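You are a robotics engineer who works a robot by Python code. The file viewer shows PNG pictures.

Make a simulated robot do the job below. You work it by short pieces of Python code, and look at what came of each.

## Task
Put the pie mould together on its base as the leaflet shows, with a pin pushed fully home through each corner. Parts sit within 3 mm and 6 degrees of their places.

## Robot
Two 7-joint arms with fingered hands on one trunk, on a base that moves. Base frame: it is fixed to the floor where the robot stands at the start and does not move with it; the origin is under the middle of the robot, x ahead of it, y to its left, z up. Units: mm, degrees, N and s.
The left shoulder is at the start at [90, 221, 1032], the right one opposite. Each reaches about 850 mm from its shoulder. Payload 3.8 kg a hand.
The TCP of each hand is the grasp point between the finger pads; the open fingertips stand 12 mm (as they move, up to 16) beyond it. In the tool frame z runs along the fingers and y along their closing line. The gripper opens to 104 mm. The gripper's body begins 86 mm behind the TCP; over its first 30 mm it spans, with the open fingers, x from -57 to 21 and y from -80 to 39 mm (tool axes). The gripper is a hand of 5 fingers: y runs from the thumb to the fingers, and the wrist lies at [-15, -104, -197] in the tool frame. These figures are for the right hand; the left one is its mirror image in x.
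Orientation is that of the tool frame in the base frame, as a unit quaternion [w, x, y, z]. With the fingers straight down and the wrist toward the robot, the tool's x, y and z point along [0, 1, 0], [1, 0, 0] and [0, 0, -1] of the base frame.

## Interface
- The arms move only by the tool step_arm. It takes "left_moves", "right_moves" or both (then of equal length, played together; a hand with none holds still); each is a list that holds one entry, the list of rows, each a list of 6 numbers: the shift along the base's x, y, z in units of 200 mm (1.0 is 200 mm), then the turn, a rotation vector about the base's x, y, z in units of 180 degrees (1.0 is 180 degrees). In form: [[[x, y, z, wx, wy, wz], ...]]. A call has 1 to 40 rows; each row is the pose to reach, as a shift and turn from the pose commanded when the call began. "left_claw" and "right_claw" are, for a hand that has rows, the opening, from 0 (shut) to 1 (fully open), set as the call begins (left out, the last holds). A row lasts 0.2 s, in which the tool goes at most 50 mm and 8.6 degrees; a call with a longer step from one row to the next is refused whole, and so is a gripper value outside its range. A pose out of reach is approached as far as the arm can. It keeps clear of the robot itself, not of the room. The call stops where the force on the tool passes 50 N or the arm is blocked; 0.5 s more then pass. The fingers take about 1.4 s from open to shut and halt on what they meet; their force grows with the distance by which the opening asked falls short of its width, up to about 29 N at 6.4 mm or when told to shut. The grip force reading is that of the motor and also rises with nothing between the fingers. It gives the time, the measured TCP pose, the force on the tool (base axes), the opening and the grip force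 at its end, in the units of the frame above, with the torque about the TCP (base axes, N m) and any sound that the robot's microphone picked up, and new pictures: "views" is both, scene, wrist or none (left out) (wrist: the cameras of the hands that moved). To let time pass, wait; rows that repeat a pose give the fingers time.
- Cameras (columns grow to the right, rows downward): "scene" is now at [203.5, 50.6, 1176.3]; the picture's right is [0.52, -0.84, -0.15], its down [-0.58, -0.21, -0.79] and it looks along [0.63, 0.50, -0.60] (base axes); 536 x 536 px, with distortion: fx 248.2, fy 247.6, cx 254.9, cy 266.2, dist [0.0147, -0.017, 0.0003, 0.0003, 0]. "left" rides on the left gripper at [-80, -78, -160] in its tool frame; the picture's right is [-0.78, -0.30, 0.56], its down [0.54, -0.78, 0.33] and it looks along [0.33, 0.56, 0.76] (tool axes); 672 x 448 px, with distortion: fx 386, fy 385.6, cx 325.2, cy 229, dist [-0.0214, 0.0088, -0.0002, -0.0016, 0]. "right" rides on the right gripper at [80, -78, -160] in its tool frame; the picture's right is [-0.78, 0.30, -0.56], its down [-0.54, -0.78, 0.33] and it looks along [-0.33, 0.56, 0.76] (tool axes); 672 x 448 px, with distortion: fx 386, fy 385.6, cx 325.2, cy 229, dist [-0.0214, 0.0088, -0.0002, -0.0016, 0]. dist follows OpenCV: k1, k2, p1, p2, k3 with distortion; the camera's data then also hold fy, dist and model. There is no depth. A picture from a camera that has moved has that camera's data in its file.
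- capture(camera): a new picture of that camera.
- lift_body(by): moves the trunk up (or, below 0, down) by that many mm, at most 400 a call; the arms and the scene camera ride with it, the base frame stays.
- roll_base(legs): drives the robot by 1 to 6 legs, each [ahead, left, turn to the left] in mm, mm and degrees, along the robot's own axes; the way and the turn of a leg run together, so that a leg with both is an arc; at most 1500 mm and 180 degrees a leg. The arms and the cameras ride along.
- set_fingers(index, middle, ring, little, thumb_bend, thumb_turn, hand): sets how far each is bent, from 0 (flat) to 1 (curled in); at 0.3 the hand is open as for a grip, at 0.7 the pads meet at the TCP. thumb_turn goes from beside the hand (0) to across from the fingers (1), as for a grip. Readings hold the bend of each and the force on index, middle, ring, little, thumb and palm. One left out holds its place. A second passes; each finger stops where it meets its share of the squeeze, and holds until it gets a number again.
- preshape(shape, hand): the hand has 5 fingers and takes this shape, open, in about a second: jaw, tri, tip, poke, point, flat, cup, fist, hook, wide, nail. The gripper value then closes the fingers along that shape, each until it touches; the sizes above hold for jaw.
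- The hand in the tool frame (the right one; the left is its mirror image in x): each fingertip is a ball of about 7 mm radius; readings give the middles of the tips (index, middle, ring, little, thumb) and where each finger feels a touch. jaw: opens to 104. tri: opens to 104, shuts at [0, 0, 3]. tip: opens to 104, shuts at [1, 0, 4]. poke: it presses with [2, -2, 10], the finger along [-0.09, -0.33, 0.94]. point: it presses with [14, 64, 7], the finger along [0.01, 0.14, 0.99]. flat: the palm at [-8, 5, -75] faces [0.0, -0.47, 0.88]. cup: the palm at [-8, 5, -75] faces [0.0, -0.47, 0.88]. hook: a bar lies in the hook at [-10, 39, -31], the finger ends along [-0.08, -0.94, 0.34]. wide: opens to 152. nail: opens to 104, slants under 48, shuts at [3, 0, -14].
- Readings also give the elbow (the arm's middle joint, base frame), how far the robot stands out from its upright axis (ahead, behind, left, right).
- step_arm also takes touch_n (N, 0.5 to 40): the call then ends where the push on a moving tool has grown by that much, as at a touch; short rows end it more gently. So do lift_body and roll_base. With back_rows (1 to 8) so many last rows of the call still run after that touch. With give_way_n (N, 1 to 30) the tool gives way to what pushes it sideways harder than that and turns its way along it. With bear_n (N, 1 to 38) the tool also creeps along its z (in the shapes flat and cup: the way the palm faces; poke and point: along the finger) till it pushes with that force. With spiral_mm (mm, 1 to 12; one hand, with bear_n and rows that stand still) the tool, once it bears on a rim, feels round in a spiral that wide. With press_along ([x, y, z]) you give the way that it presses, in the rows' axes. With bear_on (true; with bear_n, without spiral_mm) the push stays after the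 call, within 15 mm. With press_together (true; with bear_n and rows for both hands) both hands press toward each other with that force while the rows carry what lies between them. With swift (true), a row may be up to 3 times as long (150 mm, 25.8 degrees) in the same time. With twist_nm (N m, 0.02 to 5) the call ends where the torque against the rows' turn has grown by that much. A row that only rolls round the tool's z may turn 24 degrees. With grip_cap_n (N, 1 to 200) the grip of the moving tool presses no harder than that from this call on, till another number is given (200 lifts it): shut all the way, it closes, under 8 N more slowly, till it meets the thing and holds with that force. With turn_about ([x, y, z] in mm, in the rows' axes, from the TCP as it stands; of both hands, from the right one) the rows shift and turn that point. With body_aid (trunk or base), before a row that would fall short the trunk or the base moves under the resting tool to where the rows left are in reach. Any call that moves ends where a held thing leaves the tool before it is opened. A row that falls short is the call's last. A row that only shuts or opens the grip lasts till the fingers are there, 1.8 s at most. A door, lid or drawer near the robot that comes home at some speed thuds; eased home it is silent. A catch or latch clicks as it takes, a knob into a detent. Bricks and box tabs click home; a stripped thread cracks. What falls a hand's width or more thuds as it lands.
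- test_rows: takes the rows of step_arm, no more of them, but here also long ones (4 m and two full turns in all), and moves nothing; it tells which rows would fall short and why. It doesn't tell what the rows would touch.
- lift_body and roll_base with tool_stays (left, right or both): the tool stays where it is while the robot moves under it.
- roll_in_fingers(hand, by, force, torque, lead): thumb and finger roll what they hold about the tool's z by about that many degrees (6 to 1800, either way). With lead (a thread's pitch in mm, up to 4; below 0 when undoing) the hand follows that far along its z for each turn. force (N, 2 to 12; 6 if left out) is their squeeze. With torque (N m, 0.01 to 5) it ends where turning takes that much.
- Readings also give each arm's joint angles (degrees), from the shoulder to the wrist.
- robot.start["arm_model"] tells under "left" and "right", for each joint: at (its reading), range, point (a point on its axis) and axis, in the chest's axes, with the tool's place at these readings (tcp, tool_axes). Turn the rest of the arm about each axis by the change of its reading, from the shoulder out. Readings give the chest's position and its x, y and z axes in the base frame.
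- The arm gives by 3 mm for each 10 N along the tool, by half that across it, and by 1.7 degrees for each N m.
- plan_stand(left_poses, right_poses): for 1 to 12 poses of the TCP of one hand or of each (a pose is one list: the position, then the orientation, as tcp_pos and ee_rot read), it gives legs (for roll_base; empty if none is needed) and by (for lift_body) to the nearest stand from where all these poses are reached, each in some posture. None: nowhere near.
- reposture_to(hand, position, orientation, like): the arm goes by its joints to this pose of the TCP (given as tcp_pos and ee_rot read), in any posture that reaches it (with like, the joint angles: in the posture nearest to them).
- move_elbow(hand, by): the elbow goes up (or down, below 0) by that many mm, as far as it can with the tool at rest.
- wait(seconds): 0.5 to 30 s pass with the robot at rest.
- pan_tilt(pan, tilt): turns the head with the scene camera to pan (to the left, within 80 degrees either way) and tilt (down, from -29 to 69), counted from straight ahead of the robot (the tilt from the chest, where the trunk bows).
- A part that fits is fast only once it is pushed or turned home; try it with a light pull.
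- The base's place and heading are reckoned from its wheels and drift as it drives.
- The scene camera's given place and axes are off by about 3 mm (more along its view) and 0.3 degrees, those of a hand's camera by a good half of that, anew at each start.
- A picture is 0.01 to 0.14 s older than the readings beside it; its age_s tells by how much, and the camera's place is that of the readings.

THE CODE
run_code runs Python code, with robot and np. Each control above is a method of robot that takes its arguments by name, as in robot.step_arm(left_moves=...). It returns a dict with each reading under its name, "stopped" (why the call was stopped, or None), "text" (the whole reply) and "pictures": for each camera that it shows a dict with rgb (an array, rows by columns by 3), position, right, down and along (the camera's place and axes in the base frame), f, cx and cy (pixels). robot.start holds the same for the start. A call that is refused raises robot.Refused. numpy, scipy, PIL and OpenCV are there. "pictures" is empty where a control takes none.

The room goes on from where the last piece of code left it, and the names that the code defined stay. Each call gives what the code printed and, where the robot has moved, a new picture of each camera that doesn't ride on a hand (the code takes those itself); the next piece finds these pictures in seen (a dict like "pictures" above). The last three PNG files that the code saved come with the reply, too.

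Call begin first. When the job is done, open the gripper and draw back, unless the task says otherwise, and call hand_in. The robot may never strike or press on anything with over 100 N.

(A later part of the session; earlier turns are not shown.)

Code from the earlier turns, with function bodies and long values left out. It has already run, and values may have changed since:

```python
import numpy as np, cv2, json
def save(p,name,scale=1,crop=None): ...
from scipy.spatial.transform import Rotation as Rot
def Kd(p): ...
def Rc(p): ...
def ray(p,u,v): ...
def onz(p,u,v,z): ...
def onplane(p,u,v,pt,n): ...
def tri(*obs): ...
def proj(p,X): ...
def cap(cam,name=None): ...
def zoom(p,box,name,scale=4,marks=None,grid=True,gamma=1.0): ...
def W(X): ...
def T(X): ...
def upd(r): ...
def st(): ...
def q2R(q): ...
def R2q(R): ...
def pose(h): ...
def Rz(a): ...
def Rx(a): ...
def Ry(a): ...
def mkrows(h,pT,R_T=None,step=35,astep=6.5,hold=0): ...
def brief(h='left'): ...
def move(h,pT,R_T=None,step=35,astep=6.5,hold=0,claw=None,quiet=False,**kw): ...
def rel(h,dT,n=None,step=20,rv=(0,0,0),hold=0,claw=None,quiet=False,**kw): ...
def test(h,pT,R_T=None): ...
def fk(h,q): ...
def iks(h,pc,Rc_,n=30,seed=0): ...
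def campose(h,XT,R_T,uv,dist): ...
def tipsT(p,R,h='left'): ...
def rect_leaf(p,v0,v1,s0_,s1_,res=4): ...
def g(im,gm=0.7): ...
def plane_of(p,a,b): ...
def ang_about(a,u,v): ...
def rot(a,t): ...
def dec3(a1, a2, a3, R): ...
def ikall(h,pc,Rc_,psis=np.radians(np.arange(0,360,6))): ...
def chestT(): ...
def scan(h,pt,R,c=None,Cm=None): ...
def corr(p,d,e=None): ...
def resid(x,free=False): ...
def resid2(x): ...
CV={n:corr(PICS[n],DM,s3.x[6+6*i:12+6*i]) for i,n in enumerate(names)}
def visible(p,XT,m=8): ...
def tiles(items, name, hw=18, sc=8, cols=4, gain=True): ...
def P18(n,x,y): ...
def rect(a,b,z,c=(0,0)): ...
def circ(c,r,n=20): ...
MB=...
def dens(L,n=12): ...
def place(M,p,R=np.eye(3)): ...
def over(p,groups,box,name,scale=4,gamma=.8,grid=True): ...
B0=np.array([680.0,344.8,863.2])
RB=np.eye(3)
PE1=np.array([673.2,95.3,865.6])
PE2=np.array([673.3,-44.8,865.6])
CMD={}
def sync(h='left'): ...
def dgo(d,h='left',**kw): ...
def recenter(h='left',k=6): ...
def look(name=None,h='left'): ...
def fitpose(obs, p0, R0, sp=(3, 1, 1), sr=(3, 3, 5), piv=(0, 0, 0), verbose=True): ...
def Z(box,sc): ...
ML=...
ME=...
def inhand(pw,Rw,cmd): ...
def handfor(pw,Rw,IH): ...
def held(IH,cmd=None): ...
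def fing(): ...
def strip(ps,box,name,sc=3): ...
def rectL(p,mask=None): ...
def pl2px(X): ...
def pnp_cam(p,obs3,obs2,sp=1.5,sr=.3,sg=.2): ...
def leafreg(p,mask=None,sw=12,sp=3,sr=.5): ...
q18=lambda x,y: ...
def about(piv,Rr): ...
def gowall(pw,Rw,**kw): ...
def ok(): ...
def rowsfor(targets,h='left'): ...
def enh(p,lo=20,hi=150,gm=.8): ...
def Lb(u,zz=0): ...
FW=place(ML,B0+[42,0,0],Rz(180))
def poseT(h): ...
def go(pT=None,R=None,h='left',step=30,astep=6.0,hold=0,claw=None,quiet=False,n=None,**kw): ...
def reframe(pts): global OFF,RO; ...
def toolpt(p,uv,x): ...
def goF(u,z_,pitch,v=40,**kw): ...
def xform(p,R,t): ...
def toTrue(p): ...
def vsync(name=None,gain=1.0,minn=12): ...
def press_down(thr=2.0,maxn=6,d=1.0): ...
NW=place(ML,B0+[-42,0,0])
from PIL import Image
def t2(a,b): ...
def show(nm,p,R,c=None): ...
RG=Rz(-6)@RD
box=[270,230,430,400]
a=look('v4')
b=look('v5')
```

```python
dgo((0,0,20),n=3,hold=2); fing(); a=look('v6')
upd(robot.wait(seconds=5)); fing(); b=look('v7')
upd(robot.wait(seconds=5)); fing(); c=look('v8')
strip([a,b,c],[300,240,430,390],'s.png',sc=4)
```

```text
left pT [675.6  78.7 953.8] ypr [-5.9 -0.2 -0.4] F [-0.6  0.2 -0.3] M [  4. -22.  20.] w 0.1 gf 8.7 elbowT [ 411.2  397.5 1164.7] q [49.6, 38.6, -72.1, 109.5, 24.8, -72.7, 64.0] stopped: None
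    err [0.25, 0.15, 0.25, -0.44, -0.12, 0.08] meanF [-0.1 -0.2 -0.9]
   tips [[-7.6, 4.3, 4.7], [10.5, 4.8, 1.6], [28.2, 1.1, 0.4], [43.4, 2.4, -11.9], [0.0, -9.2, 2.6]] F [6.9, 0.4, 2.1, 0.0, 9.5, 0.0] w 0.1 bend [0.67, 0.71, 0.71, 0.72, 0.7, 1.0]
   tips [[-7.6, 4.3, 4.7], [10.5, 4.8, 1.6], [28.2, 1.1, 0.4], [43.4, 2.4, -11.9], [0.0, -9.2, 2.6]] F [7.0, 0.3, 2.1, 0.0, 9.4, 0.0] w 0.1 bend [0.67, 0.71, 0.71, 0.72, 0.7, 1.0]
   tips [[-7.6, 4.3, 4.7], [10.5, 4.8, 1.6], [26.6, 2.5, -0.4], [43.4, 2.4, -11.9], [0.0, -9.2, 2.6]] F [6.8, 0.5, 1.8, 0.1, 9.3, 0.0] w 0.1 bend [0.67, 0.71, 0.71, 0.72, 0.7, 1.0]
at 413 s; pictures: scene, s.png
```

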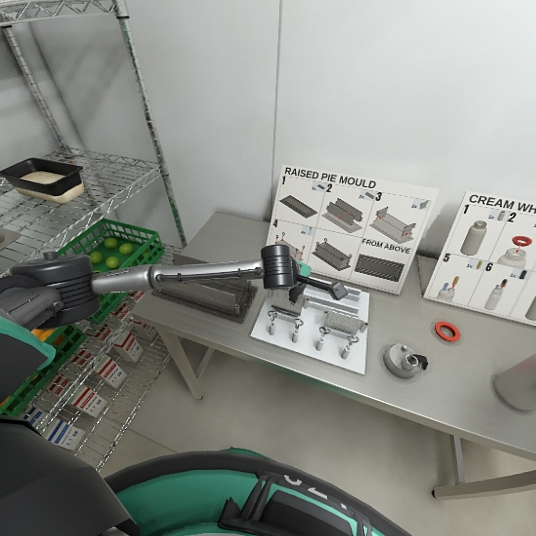

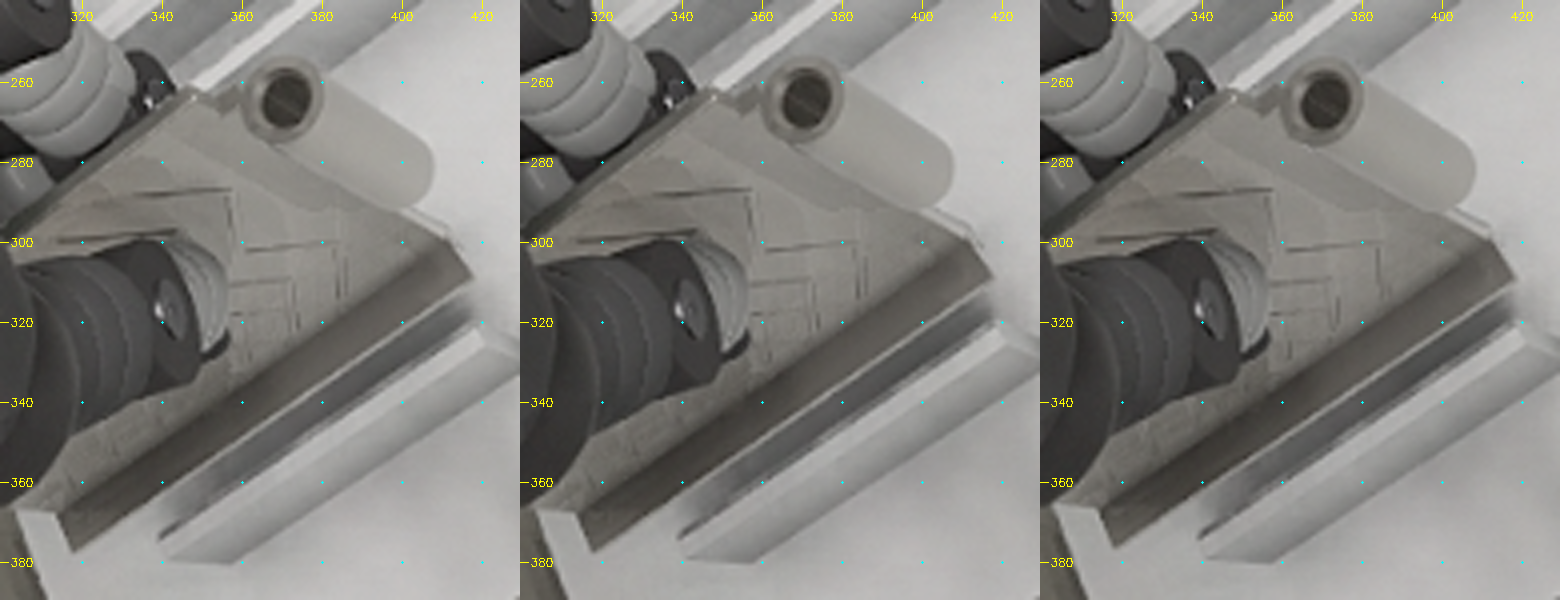

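```python
p=vsync('v9')
box=[290,240,430,390]
zoom(CV['v9'],box,'z.png',scale=8,gamma=0.8,grid=False)
pts=proj(CV['v1'],W(np.vstack(place(ME,PE2)))); b=[int(x) for x in [pts[:,0].min()-10,pts[:,1].min()-10,min(672,pts[:,0].max()+10),pts[:,1].max()+10]]
over(CV['v1'],[place(ME,PE2)],b,'o.png',scale=6)
```

```text
leafreg n 17 rms 0.08 cam [0.74, 2.07, 1.56, -0.36, 0.14, 0.01] tcp [0.34, 1.06, 0.89, -0.36, 0.14, 0.01]
at 413 s; pictures: z.png, o.png
```

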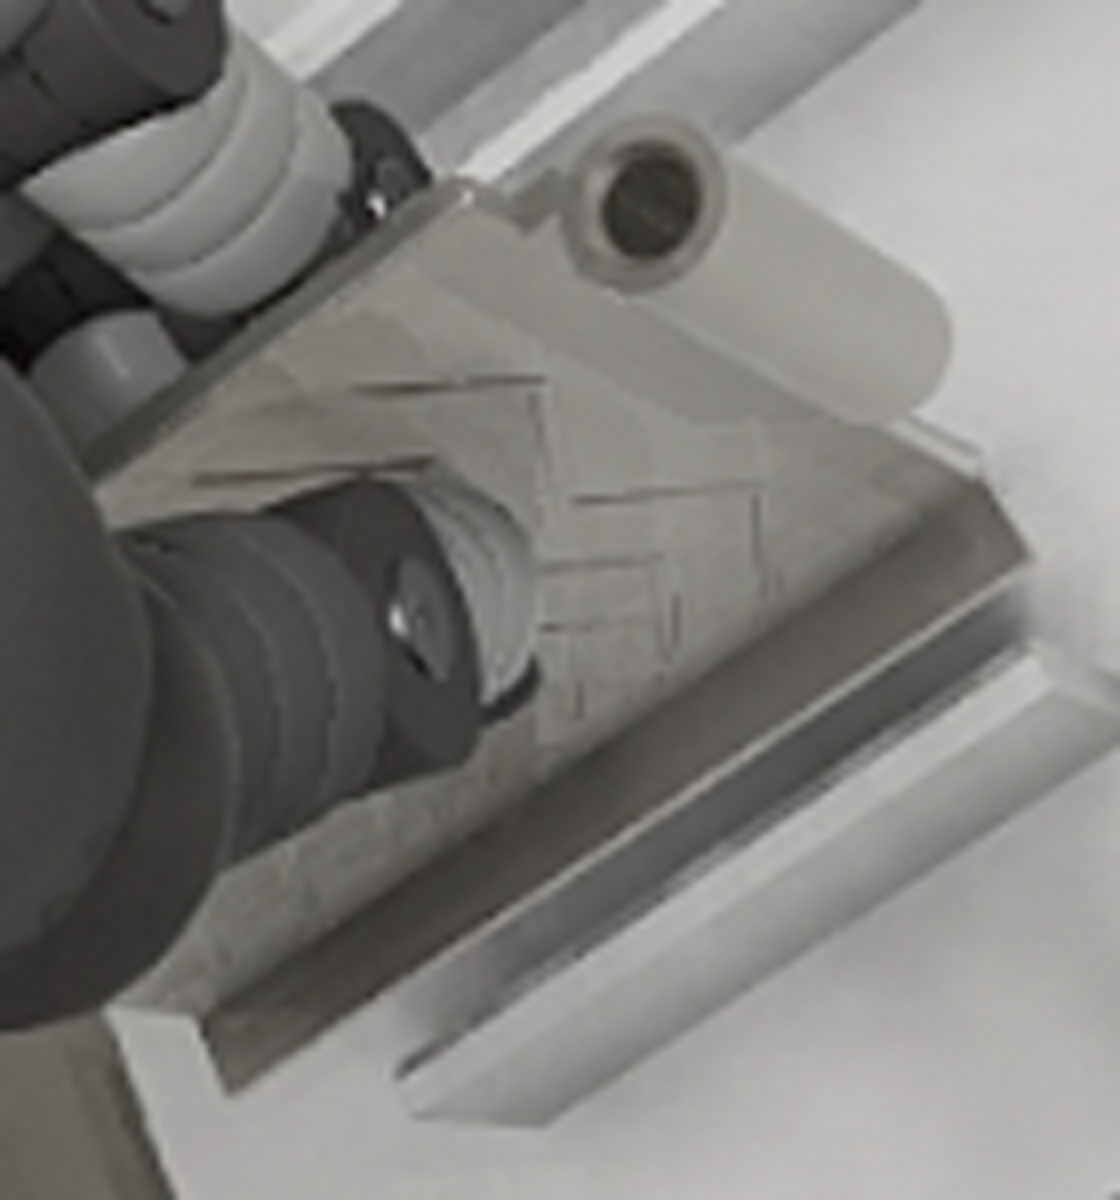

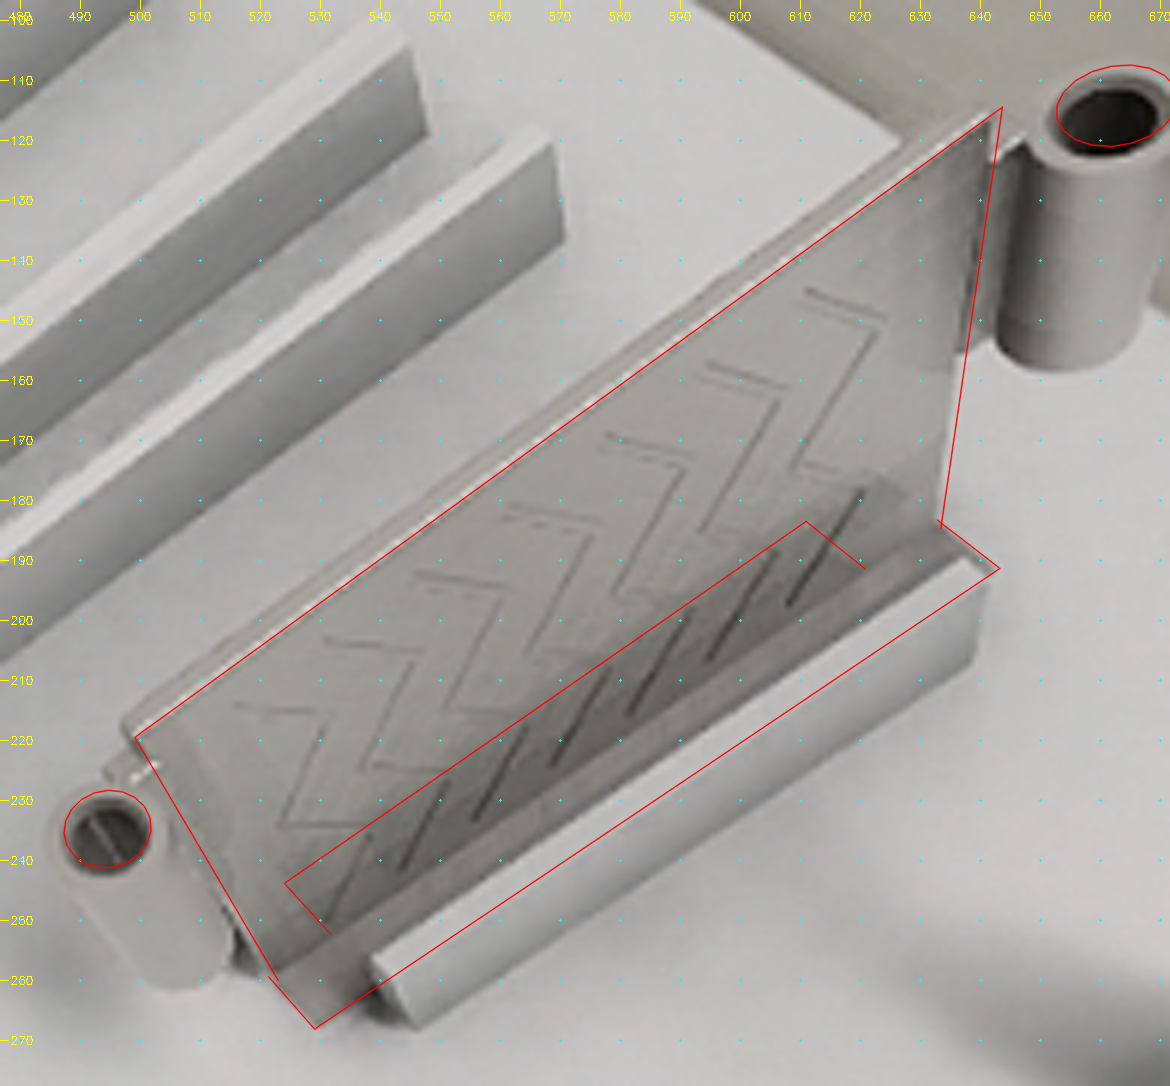

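```python
def circ(c,r,n=24,a=(1,0,0),b=(0,1,0)):
    t=np.linspace(0,2*np.pi,n+1); return np.array(c,float)+r*(np.outer(np.cos(t),a)+np.outer(np.sin(t),b))
# knuckle centres of E2 from several views
for nm,uv in [('v1',Z([476,97],6)(107,829)),('v2',(821/1.8,365/1.8)),('v0',(936/1.8,490/1.8))]:
    print(nm,T(onz(CV[nm],*uv,865.6+75.2))-PE2, T(onz(CV[nm],*uv,865.6+74.5))-PE2)
KX,KZ=-4.9,75.0
ME2=ME[:3]+[circ((KX,s*46.2,KZ),5) for s in (1,-1)]+[circ((KX,s*46.2,41.5),5) for s in (1,-1)]+[np.array([[1.25,-39.5,79.8],[1.25,39.5,79.8]])]
z=Z(box,8);p=CV['v9']
obs=[(p,'p',(KX,-46.2,KZ),z(643.5,203),.6),(p,'p',(-7.7,-40,1.5),z(1033,556)),(p,'p',(-7.7,40,1.5),z(232,1095)),(p,'p',(-1.2,-40,1.5),z(978,478),.8),(p,'p',(-1.2,40,1.5),z(197,1017),.8),
 (p,'l',((1.25,-39.5,79.8),(1.25,39.5,79.8)),z(435,187)),(p,'l',((1.25,-39.5,79.8),(1.25,39.5,79.8)),z(90,452)),
 (p,'l',((-1.25,-39.5,79.8),(-1.25,39.5,79.8)),z(440,217)),(p,'l',((-1.25,-39.5,79.8),(-1.25,39.5,79.8)),z(110,478)),(p,'p',(0,-39.5,79.8),z(468,190),.8)]
pw,Rw=fitpose(obs,PE1+[0,0,29],np.eye(3),sp=(1,2,1.5),sr=(3,3,3),piv=(0,-17,58))
IH=inhand(pw,Rw,p['cmd']); print(pw,Rot.from_matrix(Rw).as_euler('ZYX',degrees=True),IH)
over(p,[place(ME2,pw,Rw)],box,'o.png',scale=8,grid=False)
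```

```text
v1 [-4.2 46.4 75.2] [-3.9 46.4 74.5]
v2 [-4.9 45.6 75.2] [-4.5 45.6 74.5]
v0 [-4.5 45.9 75.2] [-4.3 45.9 74.5]
dx [1.13, 1.27, -1.1, 0.94, 0.25, 0.17] sd [0.42, 0.28, 0.78, 0.18, 0.21, 0.21] res [-1.2, 0.2, 0.0, -1.3, -0.8, 0.4, 1.7, 0.4, 0.5, 0.9, -0.6, -1.2, 2.8, -0.1, 0.0, -1.1]
[674.   97.5 893.8] [0.2 0.3 0.9] (array([18.1, -3.4, 60.6]), array([[ 0.1,  1. , -0. ],
       [ 1. , -0.1,  0. ],
       [ 0. , -0. , -1. ]]))
at 413 s; pictures: o.png
```

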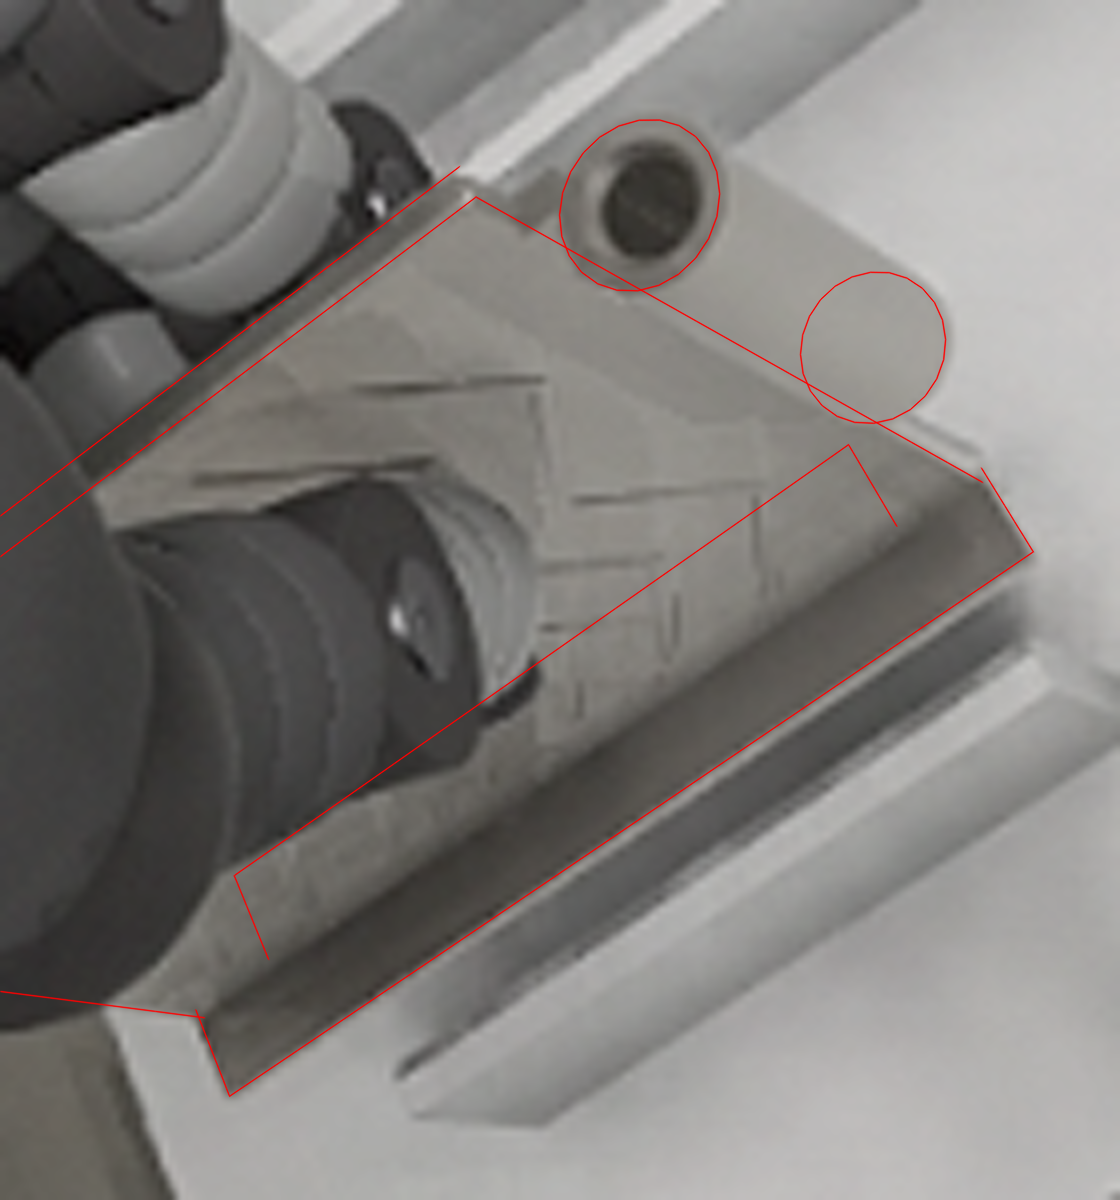

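```python
KX,KZ=-4.5,75.2
ME2=ME[:3]+[circ((KX,s*46.0,KZ),5) for s in (1,-1)]+[circ((KX,s*46.0,41.5),5) for s in (1,-1)]+[np.array([[1.25,-39.5,79.8],[1.25,39.5,79.8]])]
gowall((674,97.5,975),Rw,step=15,hold=1); fing()
tg=[handfor((680,220,975),Rz(90),IH),handfor((680,223,863),Rz(90),IH)]
rows=rowsfor(tg)
r=robot.test_rows(left_moves=[rows] if np.ndim(rows)==2 else rows); print(r['text'])
```

```text
left pT [ 675.3   78.7 1034.2] ypr [-5.9 -0.  -0.4] F [ 0.2 -0.8 -0.6] M [-10.   3.  10.] w 0.1 gf 9.1 elbowT [ 426.   400.  1182.1] q [55.1, 39.2, -66.2, 115.5, 32.9, -82.3, 61.2] stopped: None
    err [-0.29, -0.8, -1.45, -0.05, -0.1, 0.06] meanF 
   tips [[-7.6, 4.3, 4.7], [11.2, 5.3, 3.3], [28.9, 3.9, -0.8], [43.4, 2.4, -11.9], [0.0, -9.2, 2.6]] F [6.9, 0.7, 1.4, 0.3, 9.1, 0.0] w 0.1 bend [0.68, 0.71, 0.71, 0.72, 0.7, 1.0]
every row is in reach
left fingertips at the last pose, as now bent (base frame): [[605.0, 427.0, 918.0], [587.0, 423.0, 920.0], [571.0, 418.0, 923.0], [556.0, 414.0, 934.0], [601.0, 412.0, 920.0]]
at 415 s; pictures: scene
```

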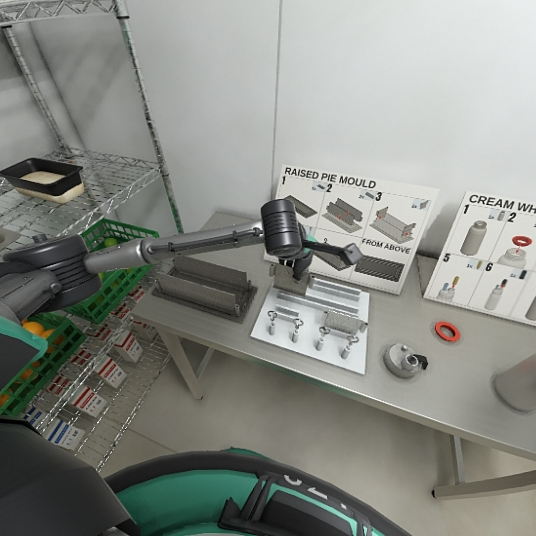

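```python
gowall((680,160,975),Rz(45),step=15,astep=4); fing(); assert ok()
gowall((680,205,975),Rz(90),step=15,astep=4); fing(); assert ok()
gowall((680,205,925),Rz(90),step=15,hold=2,touch_n=4); fing()
p=look('w0')
Image.fromarray(p['rgb']).resize((1210,806),Image.LANCZOS).save('w0.png')
over(p,[place(ME2,*held(IH)),place(MB,B0,RB),FW+NW],[260,200,520,448],'o.png',scale=4.5,grid=False)
```

```text
left pT [ 692.3  148.8 1035.3] ypr [38.6 -0.6 -1.3] F [-0.3 -1.  -0.9] M [-25. -13. -20.] w 0.1 gf 9.1 elbowT [ 435.3  379.6 1174.1] q [54.0, 34.4, -63.3, 109.3, 24.0, -106.8, 93.3] stopped: None
    err [-0.6, -0.08, -0.65, 0.2, -0.33, -0.21] meanF 
   tips [[-7.6, 4.3, 4.7], [10.0, 5.2, 2.7], [28.9, 3.9, -0.8], [43.4, 2.4, -11.9], [0.0, -9.2, 2.6]] F [6.7, 1.1, 1.2, 0.1, 9.3, 0.0] w 0.1 bend [0.68, 0.71, 0.71, 0.72, 0.7, 1.0]
left pT [ 696.5  206.3 1035.6] ypr [83.9 -0.6 -1.4] F [-0.1  0.4 -0.5] M [-27. -54. -30.] w 0.1 gf 8.5 elbowT [ 475.5  369.8 1260.8] q [77.6, 33.3, -87.1, 93.1, 54.0, -115.2, 139.1] stopped: None
    err [-0.52, 0.06, -0.35, 0.29, -0.15, 0.02] meanF 
   tips [[-6.6, 3.0, 4.8], [10.1, 4.1, 2.3], [28.9, 3.9, -0.8], [43.4, 2.4, -11.9], [0.0, -9.2, 2.6]] F [6.7, 1.6, 1.2, 0.2, 9.6, 0.0] w 0.1 bend [0.68, 0.71, 0.71, 0.72, 0.7, 1.0]
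left pT [696.  206.2 985.3] ypr [83.8 -0.7 -1.4] F [ 0.2  0.4 -0.5] M [13.  7. 10.] w 0.1 gf 9.0 elbowT [ 475.8  361.6 1249.9] q [76.4, 31.9, -93.3, 90.0, 53.9, -108.7, 141.8] stopped: None
    err [-1.02, -0.11, -0.65, 0.4, -0.17, -0.09] meanF [ 0.3  0.2 -0.6]
   tips [[-6.6, 3.0, 4.8], [10.1, 4.1, 2.3], [28.9, 3.9, -0.8], [43.4, 2.4, -11.9], [0.0, -9.2, 2.6]] F [6.6, 1.7, 1.1, 0.0, 9.6, 0.0] w 0.1 bend [0.68, 0.71, 0.71, 0.72, 0.7, 1.0]
at 423 s; pictures: scene, w0.png, o.png
```

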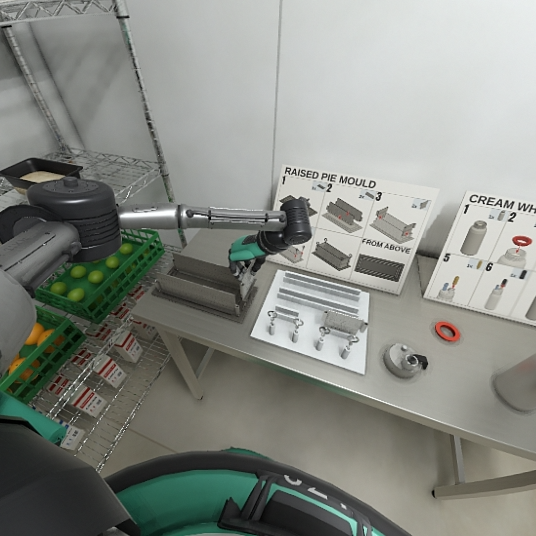

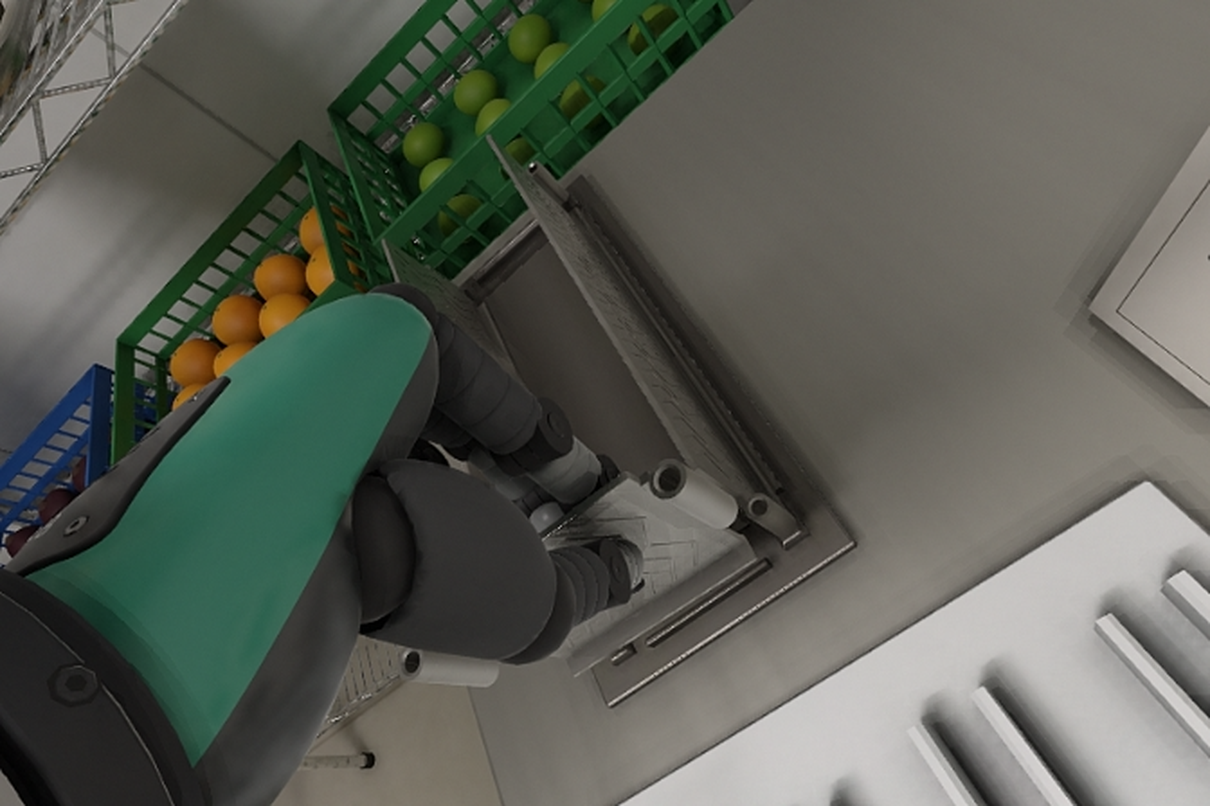

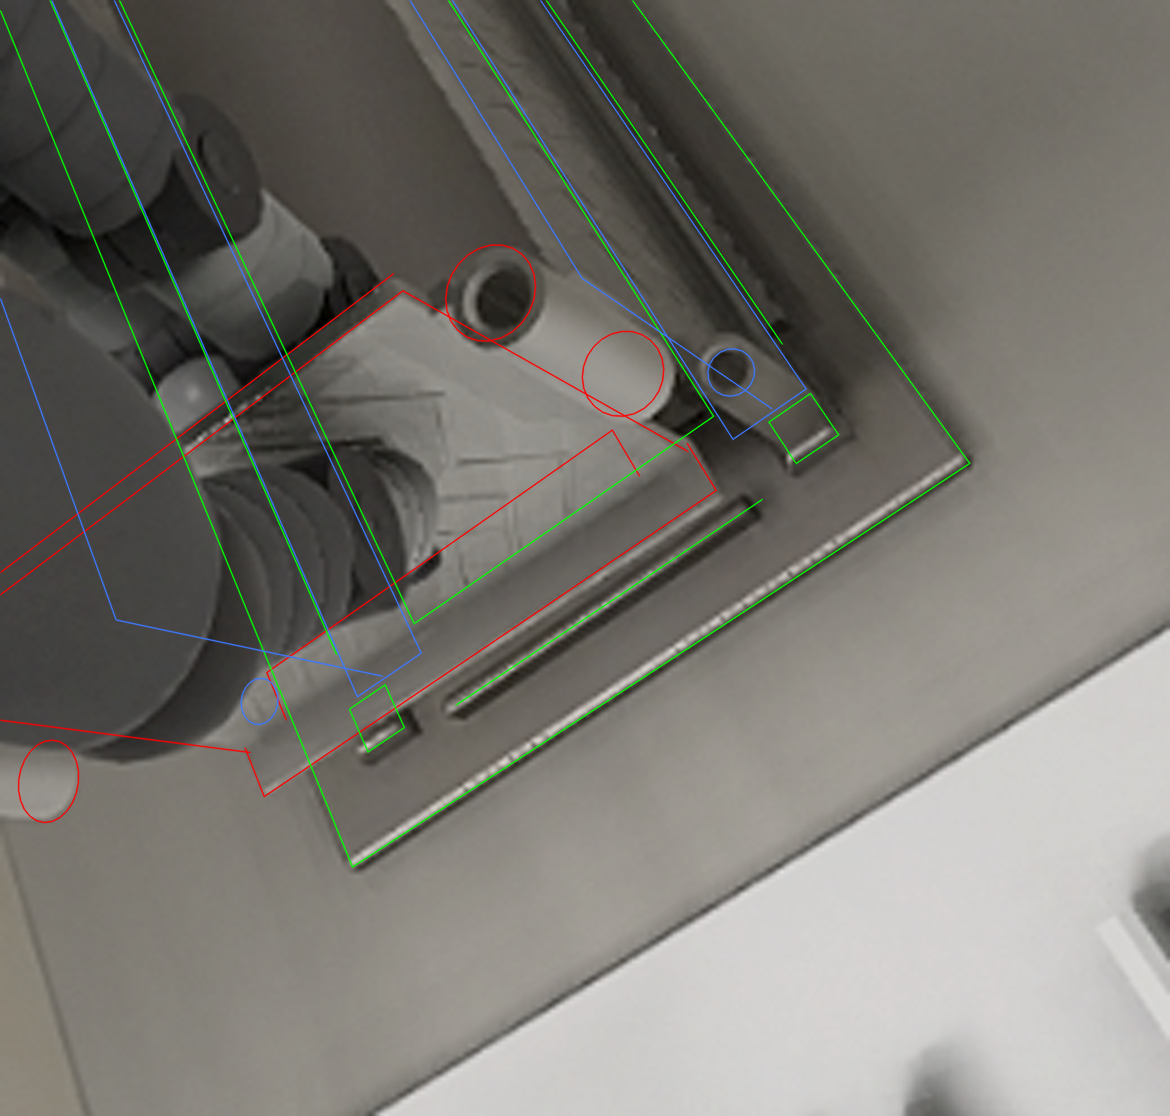

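```python
print([np.round(m,1).tolist() for m in MB]); print([np.round(m[:5],1).tolist() for m in FW])
boxA=[205,245,445,400]; zoom(CV['w0'],boxA,'z.png',scale=6,gamma=0.65,grid=False)
boxB=[200,60,490,330]; zoom(CV['w0'],boxB,'z2.png',scale=4,gamma=0.65,grid=False)
```

```text
[[[-64.2, -144.2, 0.0], [64.2, -144.2, 0.0], [64.2, 144.2, 0.0], [-64.2, 144.2, 0.0], [-64.2, -144.2, 0.0]], [[-33.6, -113.6, 0.0], [33.6, -113.6, 0.0], [33.6, 113.6, 0.0], [-33.6, 113.6, 0.0], [-33.6, -113.6, 0.0]], [[50.4, -110.0, 0.0], [50.4, 110.0, 0.0]], [[-50.4, -110.0, 0.0], [-50.4, 110.0, 0.0]], [[-33.0, 130.4, 0.0], [33.0, 130.4, 0.0]], [[-33.0, -130.4, 0.0], [33.0, -130.4, 0.0]], [[41.8, 121.8, 4.7], [50.2, 121.8, 4.7], [50.2, 130.2, 4.7], [41.8, 130.2, 4.7], [41.8, 121.8, 4.7]], [[41.8, -130.2, 4.7], [50.2, -130.2, 4.7], [50.2, -121.8, 4.7], [41.8, -121.8, 4.7], [41.8, -130.2, 4.7]], [[-50.2, 121.8, 4.7], [-41.8, 121.8, 4.7], [-41.8, 130.2, 4.7], [-50.2, 130.2, 4.7], [-50.2, 121.8, 4.7]], [[-50.2, -130.2, 4.7], [-41.8, -130.2, 4.7], [-41.8, -121.8, 4.7], [-50.2, -121.8, 4.7], [-50.2, -130.2, 4.7]]]
[[[723.0, 463.8, 864.7], [723.0, 463.8, 871.8], [723.0, 463.8, 878.9], [723.0, 463.8, 886.1], [723.0, 463.8, 893.2]], [[729.6, 464.1, 864.1], [728.2, 464.1, 864.1], [726.8, 464.1, 864.1], [725.4, 464.1, 864.1], [724.1, 464.1, 864.1]], [[723.2, 218.8, 904.5], [723.4, 217.6, 904.5], [724.0, 216.6, 904.5], [724.8, 215.8, 904.5], [725.9, 215.3, 904.5]], [[723.2, 470.8, 904.5], [723.4, 469.6, 904.5], [724.0, 468.6, 904.5], [724.8, 467.8, 904.5], [725.9, 467.3, 904.5]]]
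at 423 s; pictures: z.png, z2.png
```

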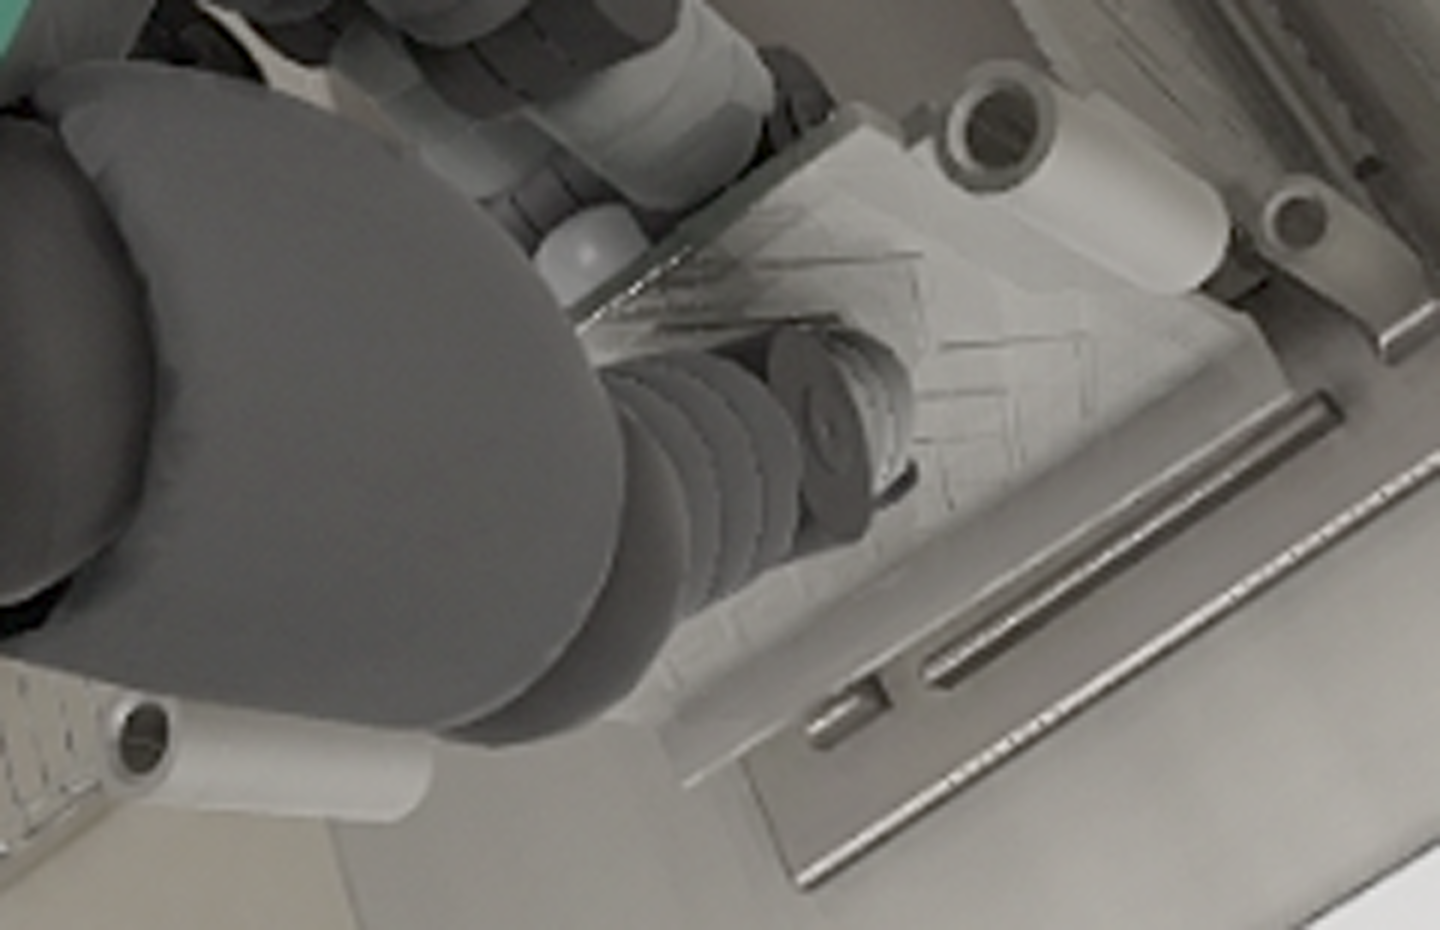

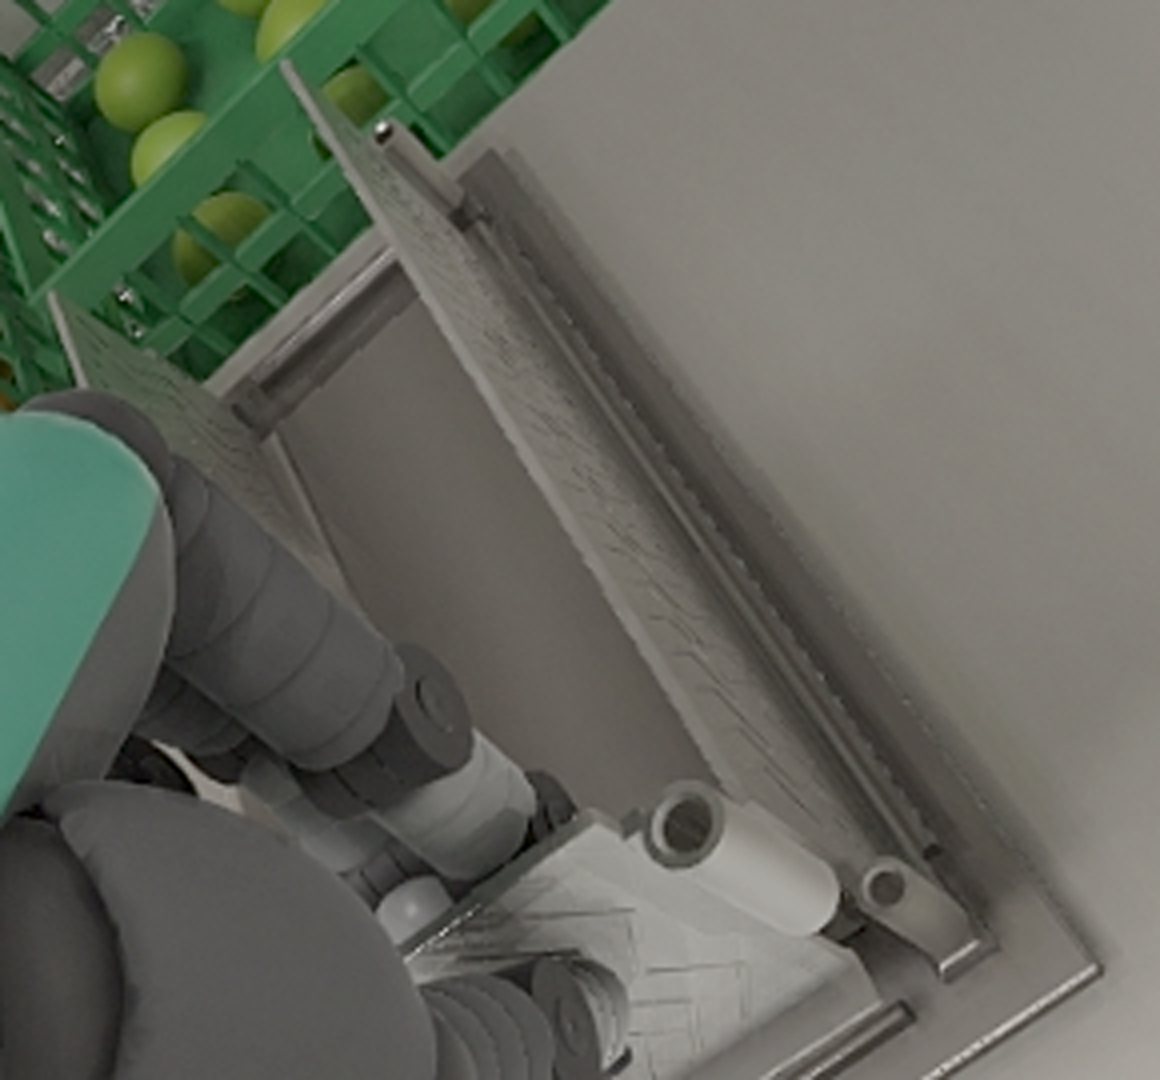

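```python
print(FW[0][:,2].max(), FW[0][:,1].min(), NW[0][:,2].max(), [np.round(m[::11],1).tolist() for m in ML[:1]])
p=CV['w0'];zA=Z(boxA,6);zB=Z(boxB,4)
def wallobs(p,z,kn=None,kf=None,fn=None,ff=None,rn=None,rf=None,tn=None,ti=(),to=(),fo=()):
    o=[]
    if kn: o.append((p,'p',(KX,-46,KZ),z(*kn),.4))
    if kf: o.append((p,'p',(KX,46,KZ),z(*kf),.6))
    if fn: o.append((p,'p',(-7.7,-40,1.5),z(*fn),.5))
    if ff: o.append((p,'p',(-7.7,40,1.5),z(*ff),.5))
    if rn: o.append((p,'p',(-1.2,-40,1.5),z(*rn),.9))
    if rf: o.append((p,'p',(-1.2,40,1.5),z(*rf),.9))
    if tn: o.append((p,'p',(0,-39.5,79.8),z(*tn),.8))
    for a in ti: o.append((p,'l',((1.1,-39.5,79.8),(1.1,39.5,79.8)),z(*a),.5))
    for a in to: o.append((p,'l',((-1.1,-39.5,79.8),(-1.1,39.5,79.8)),z(*a),.5))
    for a in fo: o.append((p,'l',((-7.7,-40,1.5),(-7.7,40,1.5)),z(*a),.4))
    return o
obs=wallobs(p,zA,kn=(996,126),kf=(137,741),fn=(1290,390),ff=(683,787),rn=(1253,322),tn=(857,113),ti=[(830,117),(660,243)],to=[(830,150),(620,306)])
pw0,Rw0=held(IH,p['cmd'])
pw,Rw=fitpose(obs,pw0,Rw0,sp=(1,1,1),sr=(3,3,4),piv=(0,-17,58)); print(pw,Rot.from_matrix(Rw).as_euler('ZYX',degrees=True))
obsb=[(p,'p',(-64.2,-144.2,0),zA(800,885)),(p,'p',(64.2,-144.2,0),zB(1100,967)),(p,'p',(64.2,144.2,0),zB(497,148),.8),(p,'p',(46.3,-126,41.3),zA(1297,218)),(p,'p',(46.3,126,41.3),zB(383,131),.6)]
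pb,Rb=fitpose(obsb,B0,RB,sp=(2,2,1.5),sr=(.3,.3,.5),piv=(0,-126,0)); print(pb,Rot.from_matrix(Rb).as_euler('ZYX',degrees=True))
mv=lambda G:[(np.array(g)-B0)@Rb.T+pb for g in G]
over(p,[place(ME2,pw,Rw),place(MB,pb,Rb),mv(FW+NW)],[200,60,490,400],'o.png',scale=3.6,gamma=.65,grid=False)
```

```text
943.0 225.8 943.0 [[[-1.0, -119.0, 1.5]]]
dx [0.52, -0.43, 0.44, 0.03, 0.01, -0.77] sd [0.21, 0.28, 0.51, 0.2, 0.17, 0.2] res [-2.6, -1.3, -0.2, -0.4, 0.1, -1.1, -0.6, -0.1, 0.9, 1.9, 2.2, -0.8, 1.1, 1.1, 0.7, 0.3]
[680.5 204.8 925.4] [89.2 -0.   0. ]
dx [0.33, 0.34, 0.62, -0.28, 0.0, 0.28] sd [0.22, 0.3, 0.64, 0.15, 0.21, 0.1] res [-0.3, -0.5, 0.2, -0.5, -0.9, -0.6, 0.2, 0.9, 0.4, 0.5]
[679.7 345.1 863.2] [ 0.3  0.  -0.3]
at 423 s; pictures: o.png
```

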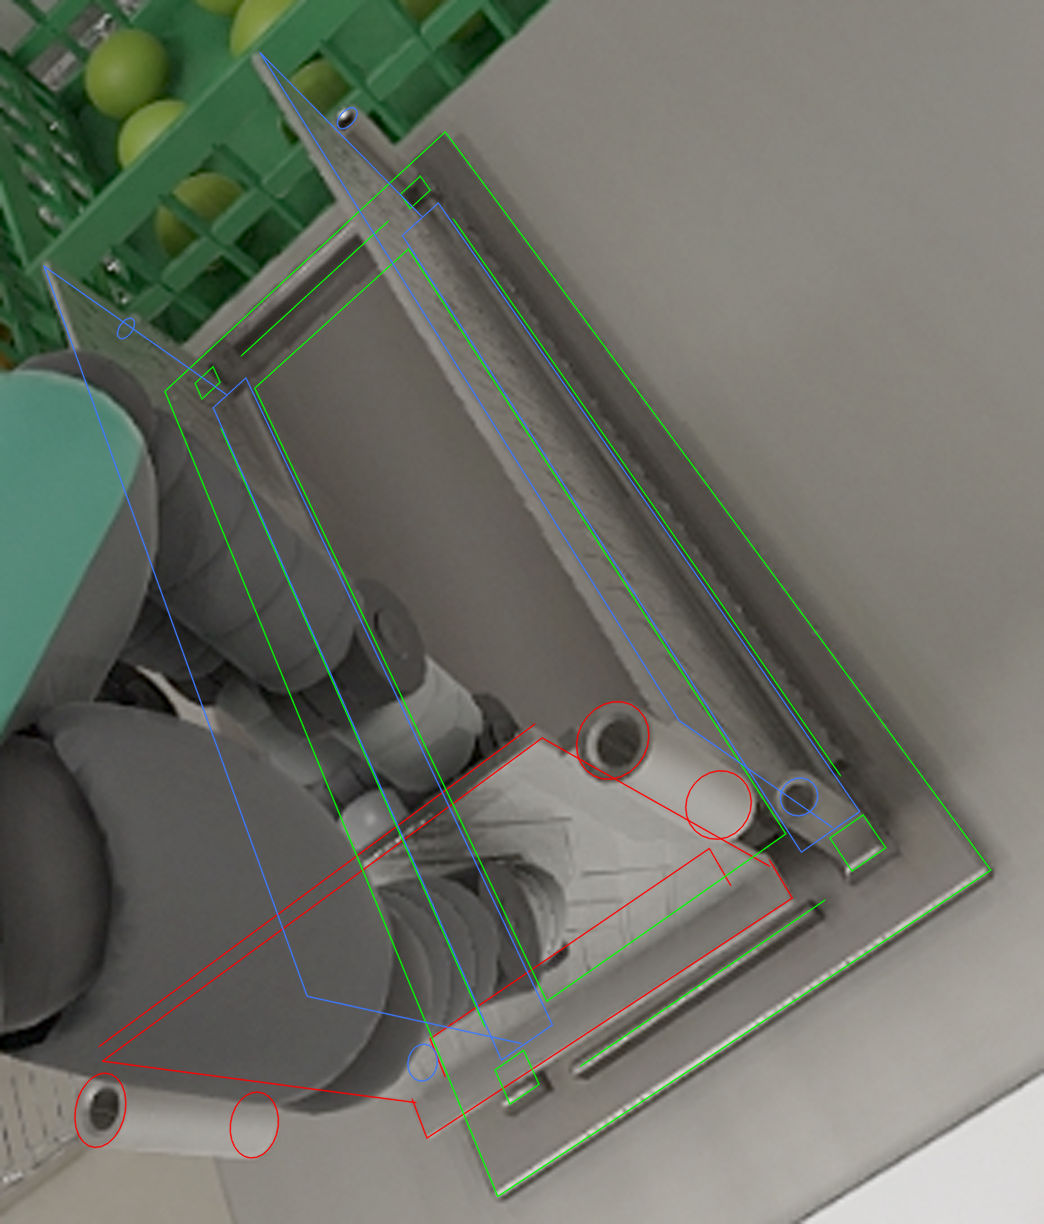

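```python
KY=46.3
ME2=ME[:3]+[circ((KX,s*KY,KZ),5) for s in (1,-1)]+[circ((KX,s*KY,41.5),5) for s in (1,-1)]+[np.array([[1.25,-39.5,79.8],[1.25,39.5,79.8]])]
def wallobs(p,z,kn=None,kf=None,fn=None,ff=None,rn=None,rf=None,tn=None,ti=(),to=(),fo=()):
    o=[]
    if kn: o.append((p,'p',(KX,-KY,KZ),z(*kn),.4))
    if kf: o.append((p,'p',(KX,KY,KZ),z(*kf),.6))
    if fn: o.append((p,'p',(-7.7,-40,1.5),z(*fn),.5))
    if ff: o.append((p,'p',(-7.7,40,1.5),z(*ff),.5))
    if rn: o.append((p,'p',(-1.2,-40,1.5),z(*rn),.9))
    if rf: o.append((p,'p',(-1.2,40,1.5),z(*rf),.9))
    if tn: o.append((p,'p',(0,-39.5,79.8),z(*tn),.8))
    for a in ti: o.append((p,'l',((1.1,-39.5,79.8),(1.1,39.5,79.8)),z(*a),.5))
    for a in to: o.append((p,'l',((-1.1,-39.5,79.8),(-1.1,39.5,79.8)),z(*a),.5))
    for a in fo: o.append((p,'l',((-7.7,-40,1.5),(-7.7,40,1.5)),z(*a),.4))
    return o
obs=wallobs(p,zA,kn=(996,126),kf=(137,741),fn=(1290,390),ff=(683,787),rn=(1253,322),tn=(857,113),ti=[(830,117),(660,243)],to=[(830,150),(620,306)])
pw,Rw=fitpose(obs,pw0,Rw0,sp=(1,1,1),sr=(3,3,4),piv=(0,-17,58)); print(pw,Rot.from_matrix(Rw).as_euler('ZYX',degrees=True))
IH=inhand(pw,Rw,p['cmd'])
def tgt(du,dv,dz,s=-1): return pb+Rb@np.array([du,s*122+dv,dz]),Rb@Rz(-90*s)
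gowall(*tgt(0,-3,48),step=6,hold=3,touch_n=2); fing()
p=look('w1')
boxA=[205,235,505,420]
zoom(p,boxA,'z.png',scale=5,gamma=0.65,grid=False)
over(p,[place(ME2,*held(IH)),place(MB,pb,Rb),mv(FW+NW)],boxA,'o.png',scale=5,gamma=.65,grid=False)
```

```text
dx [0.29, -0.27, 0.13, -0.04, -0.13, -0.86] sd [0.21, 0.28, 0.51, 0.2, 0.17, 0.2] res [-2.2, -1.6, -0.6, -0.2, 0.0, -0.9, -0.3, -0.3, 0.8, 2.0, 1.8, -0.5, 1.1, 1.1, 0.7, 0.3]
[680.4 204.9 925.1] [89.1  0.  -0.1]
left pT [697.3 221.8 971. ] ypr [84.8 -0.4 -0.8] F [ 0.1  0.5 -0.3] M [-22.  -4. -40.] w 0.1 gf 9.4 elbowT [ 473.3  374.1 1241.6] q [75.2, 33.5, -93.5, 89.0, 53.2, -107.0, 141.2] stopped: None
    err [0.3, -0.52, -1.62, 0.4, 0.33, -0.21] meanF [-0.3  0.1 -0.7]
   tips [[-6.6, 3.0, 4.8], [10.1, 4.1, 2.3], [28.9, 3.9, -0.8], [43.4, 2.4, -11.9], [0.0, -9.2, 2.6]] F [6.7, 1.7, 1.1, 0.0, 9.6, 0.0] w 0.1 bend [0.68, 0.71, 0.71, 0.72, 0.7, 1.0]
at 425 s; pictures: scene, z.png, o.png
```

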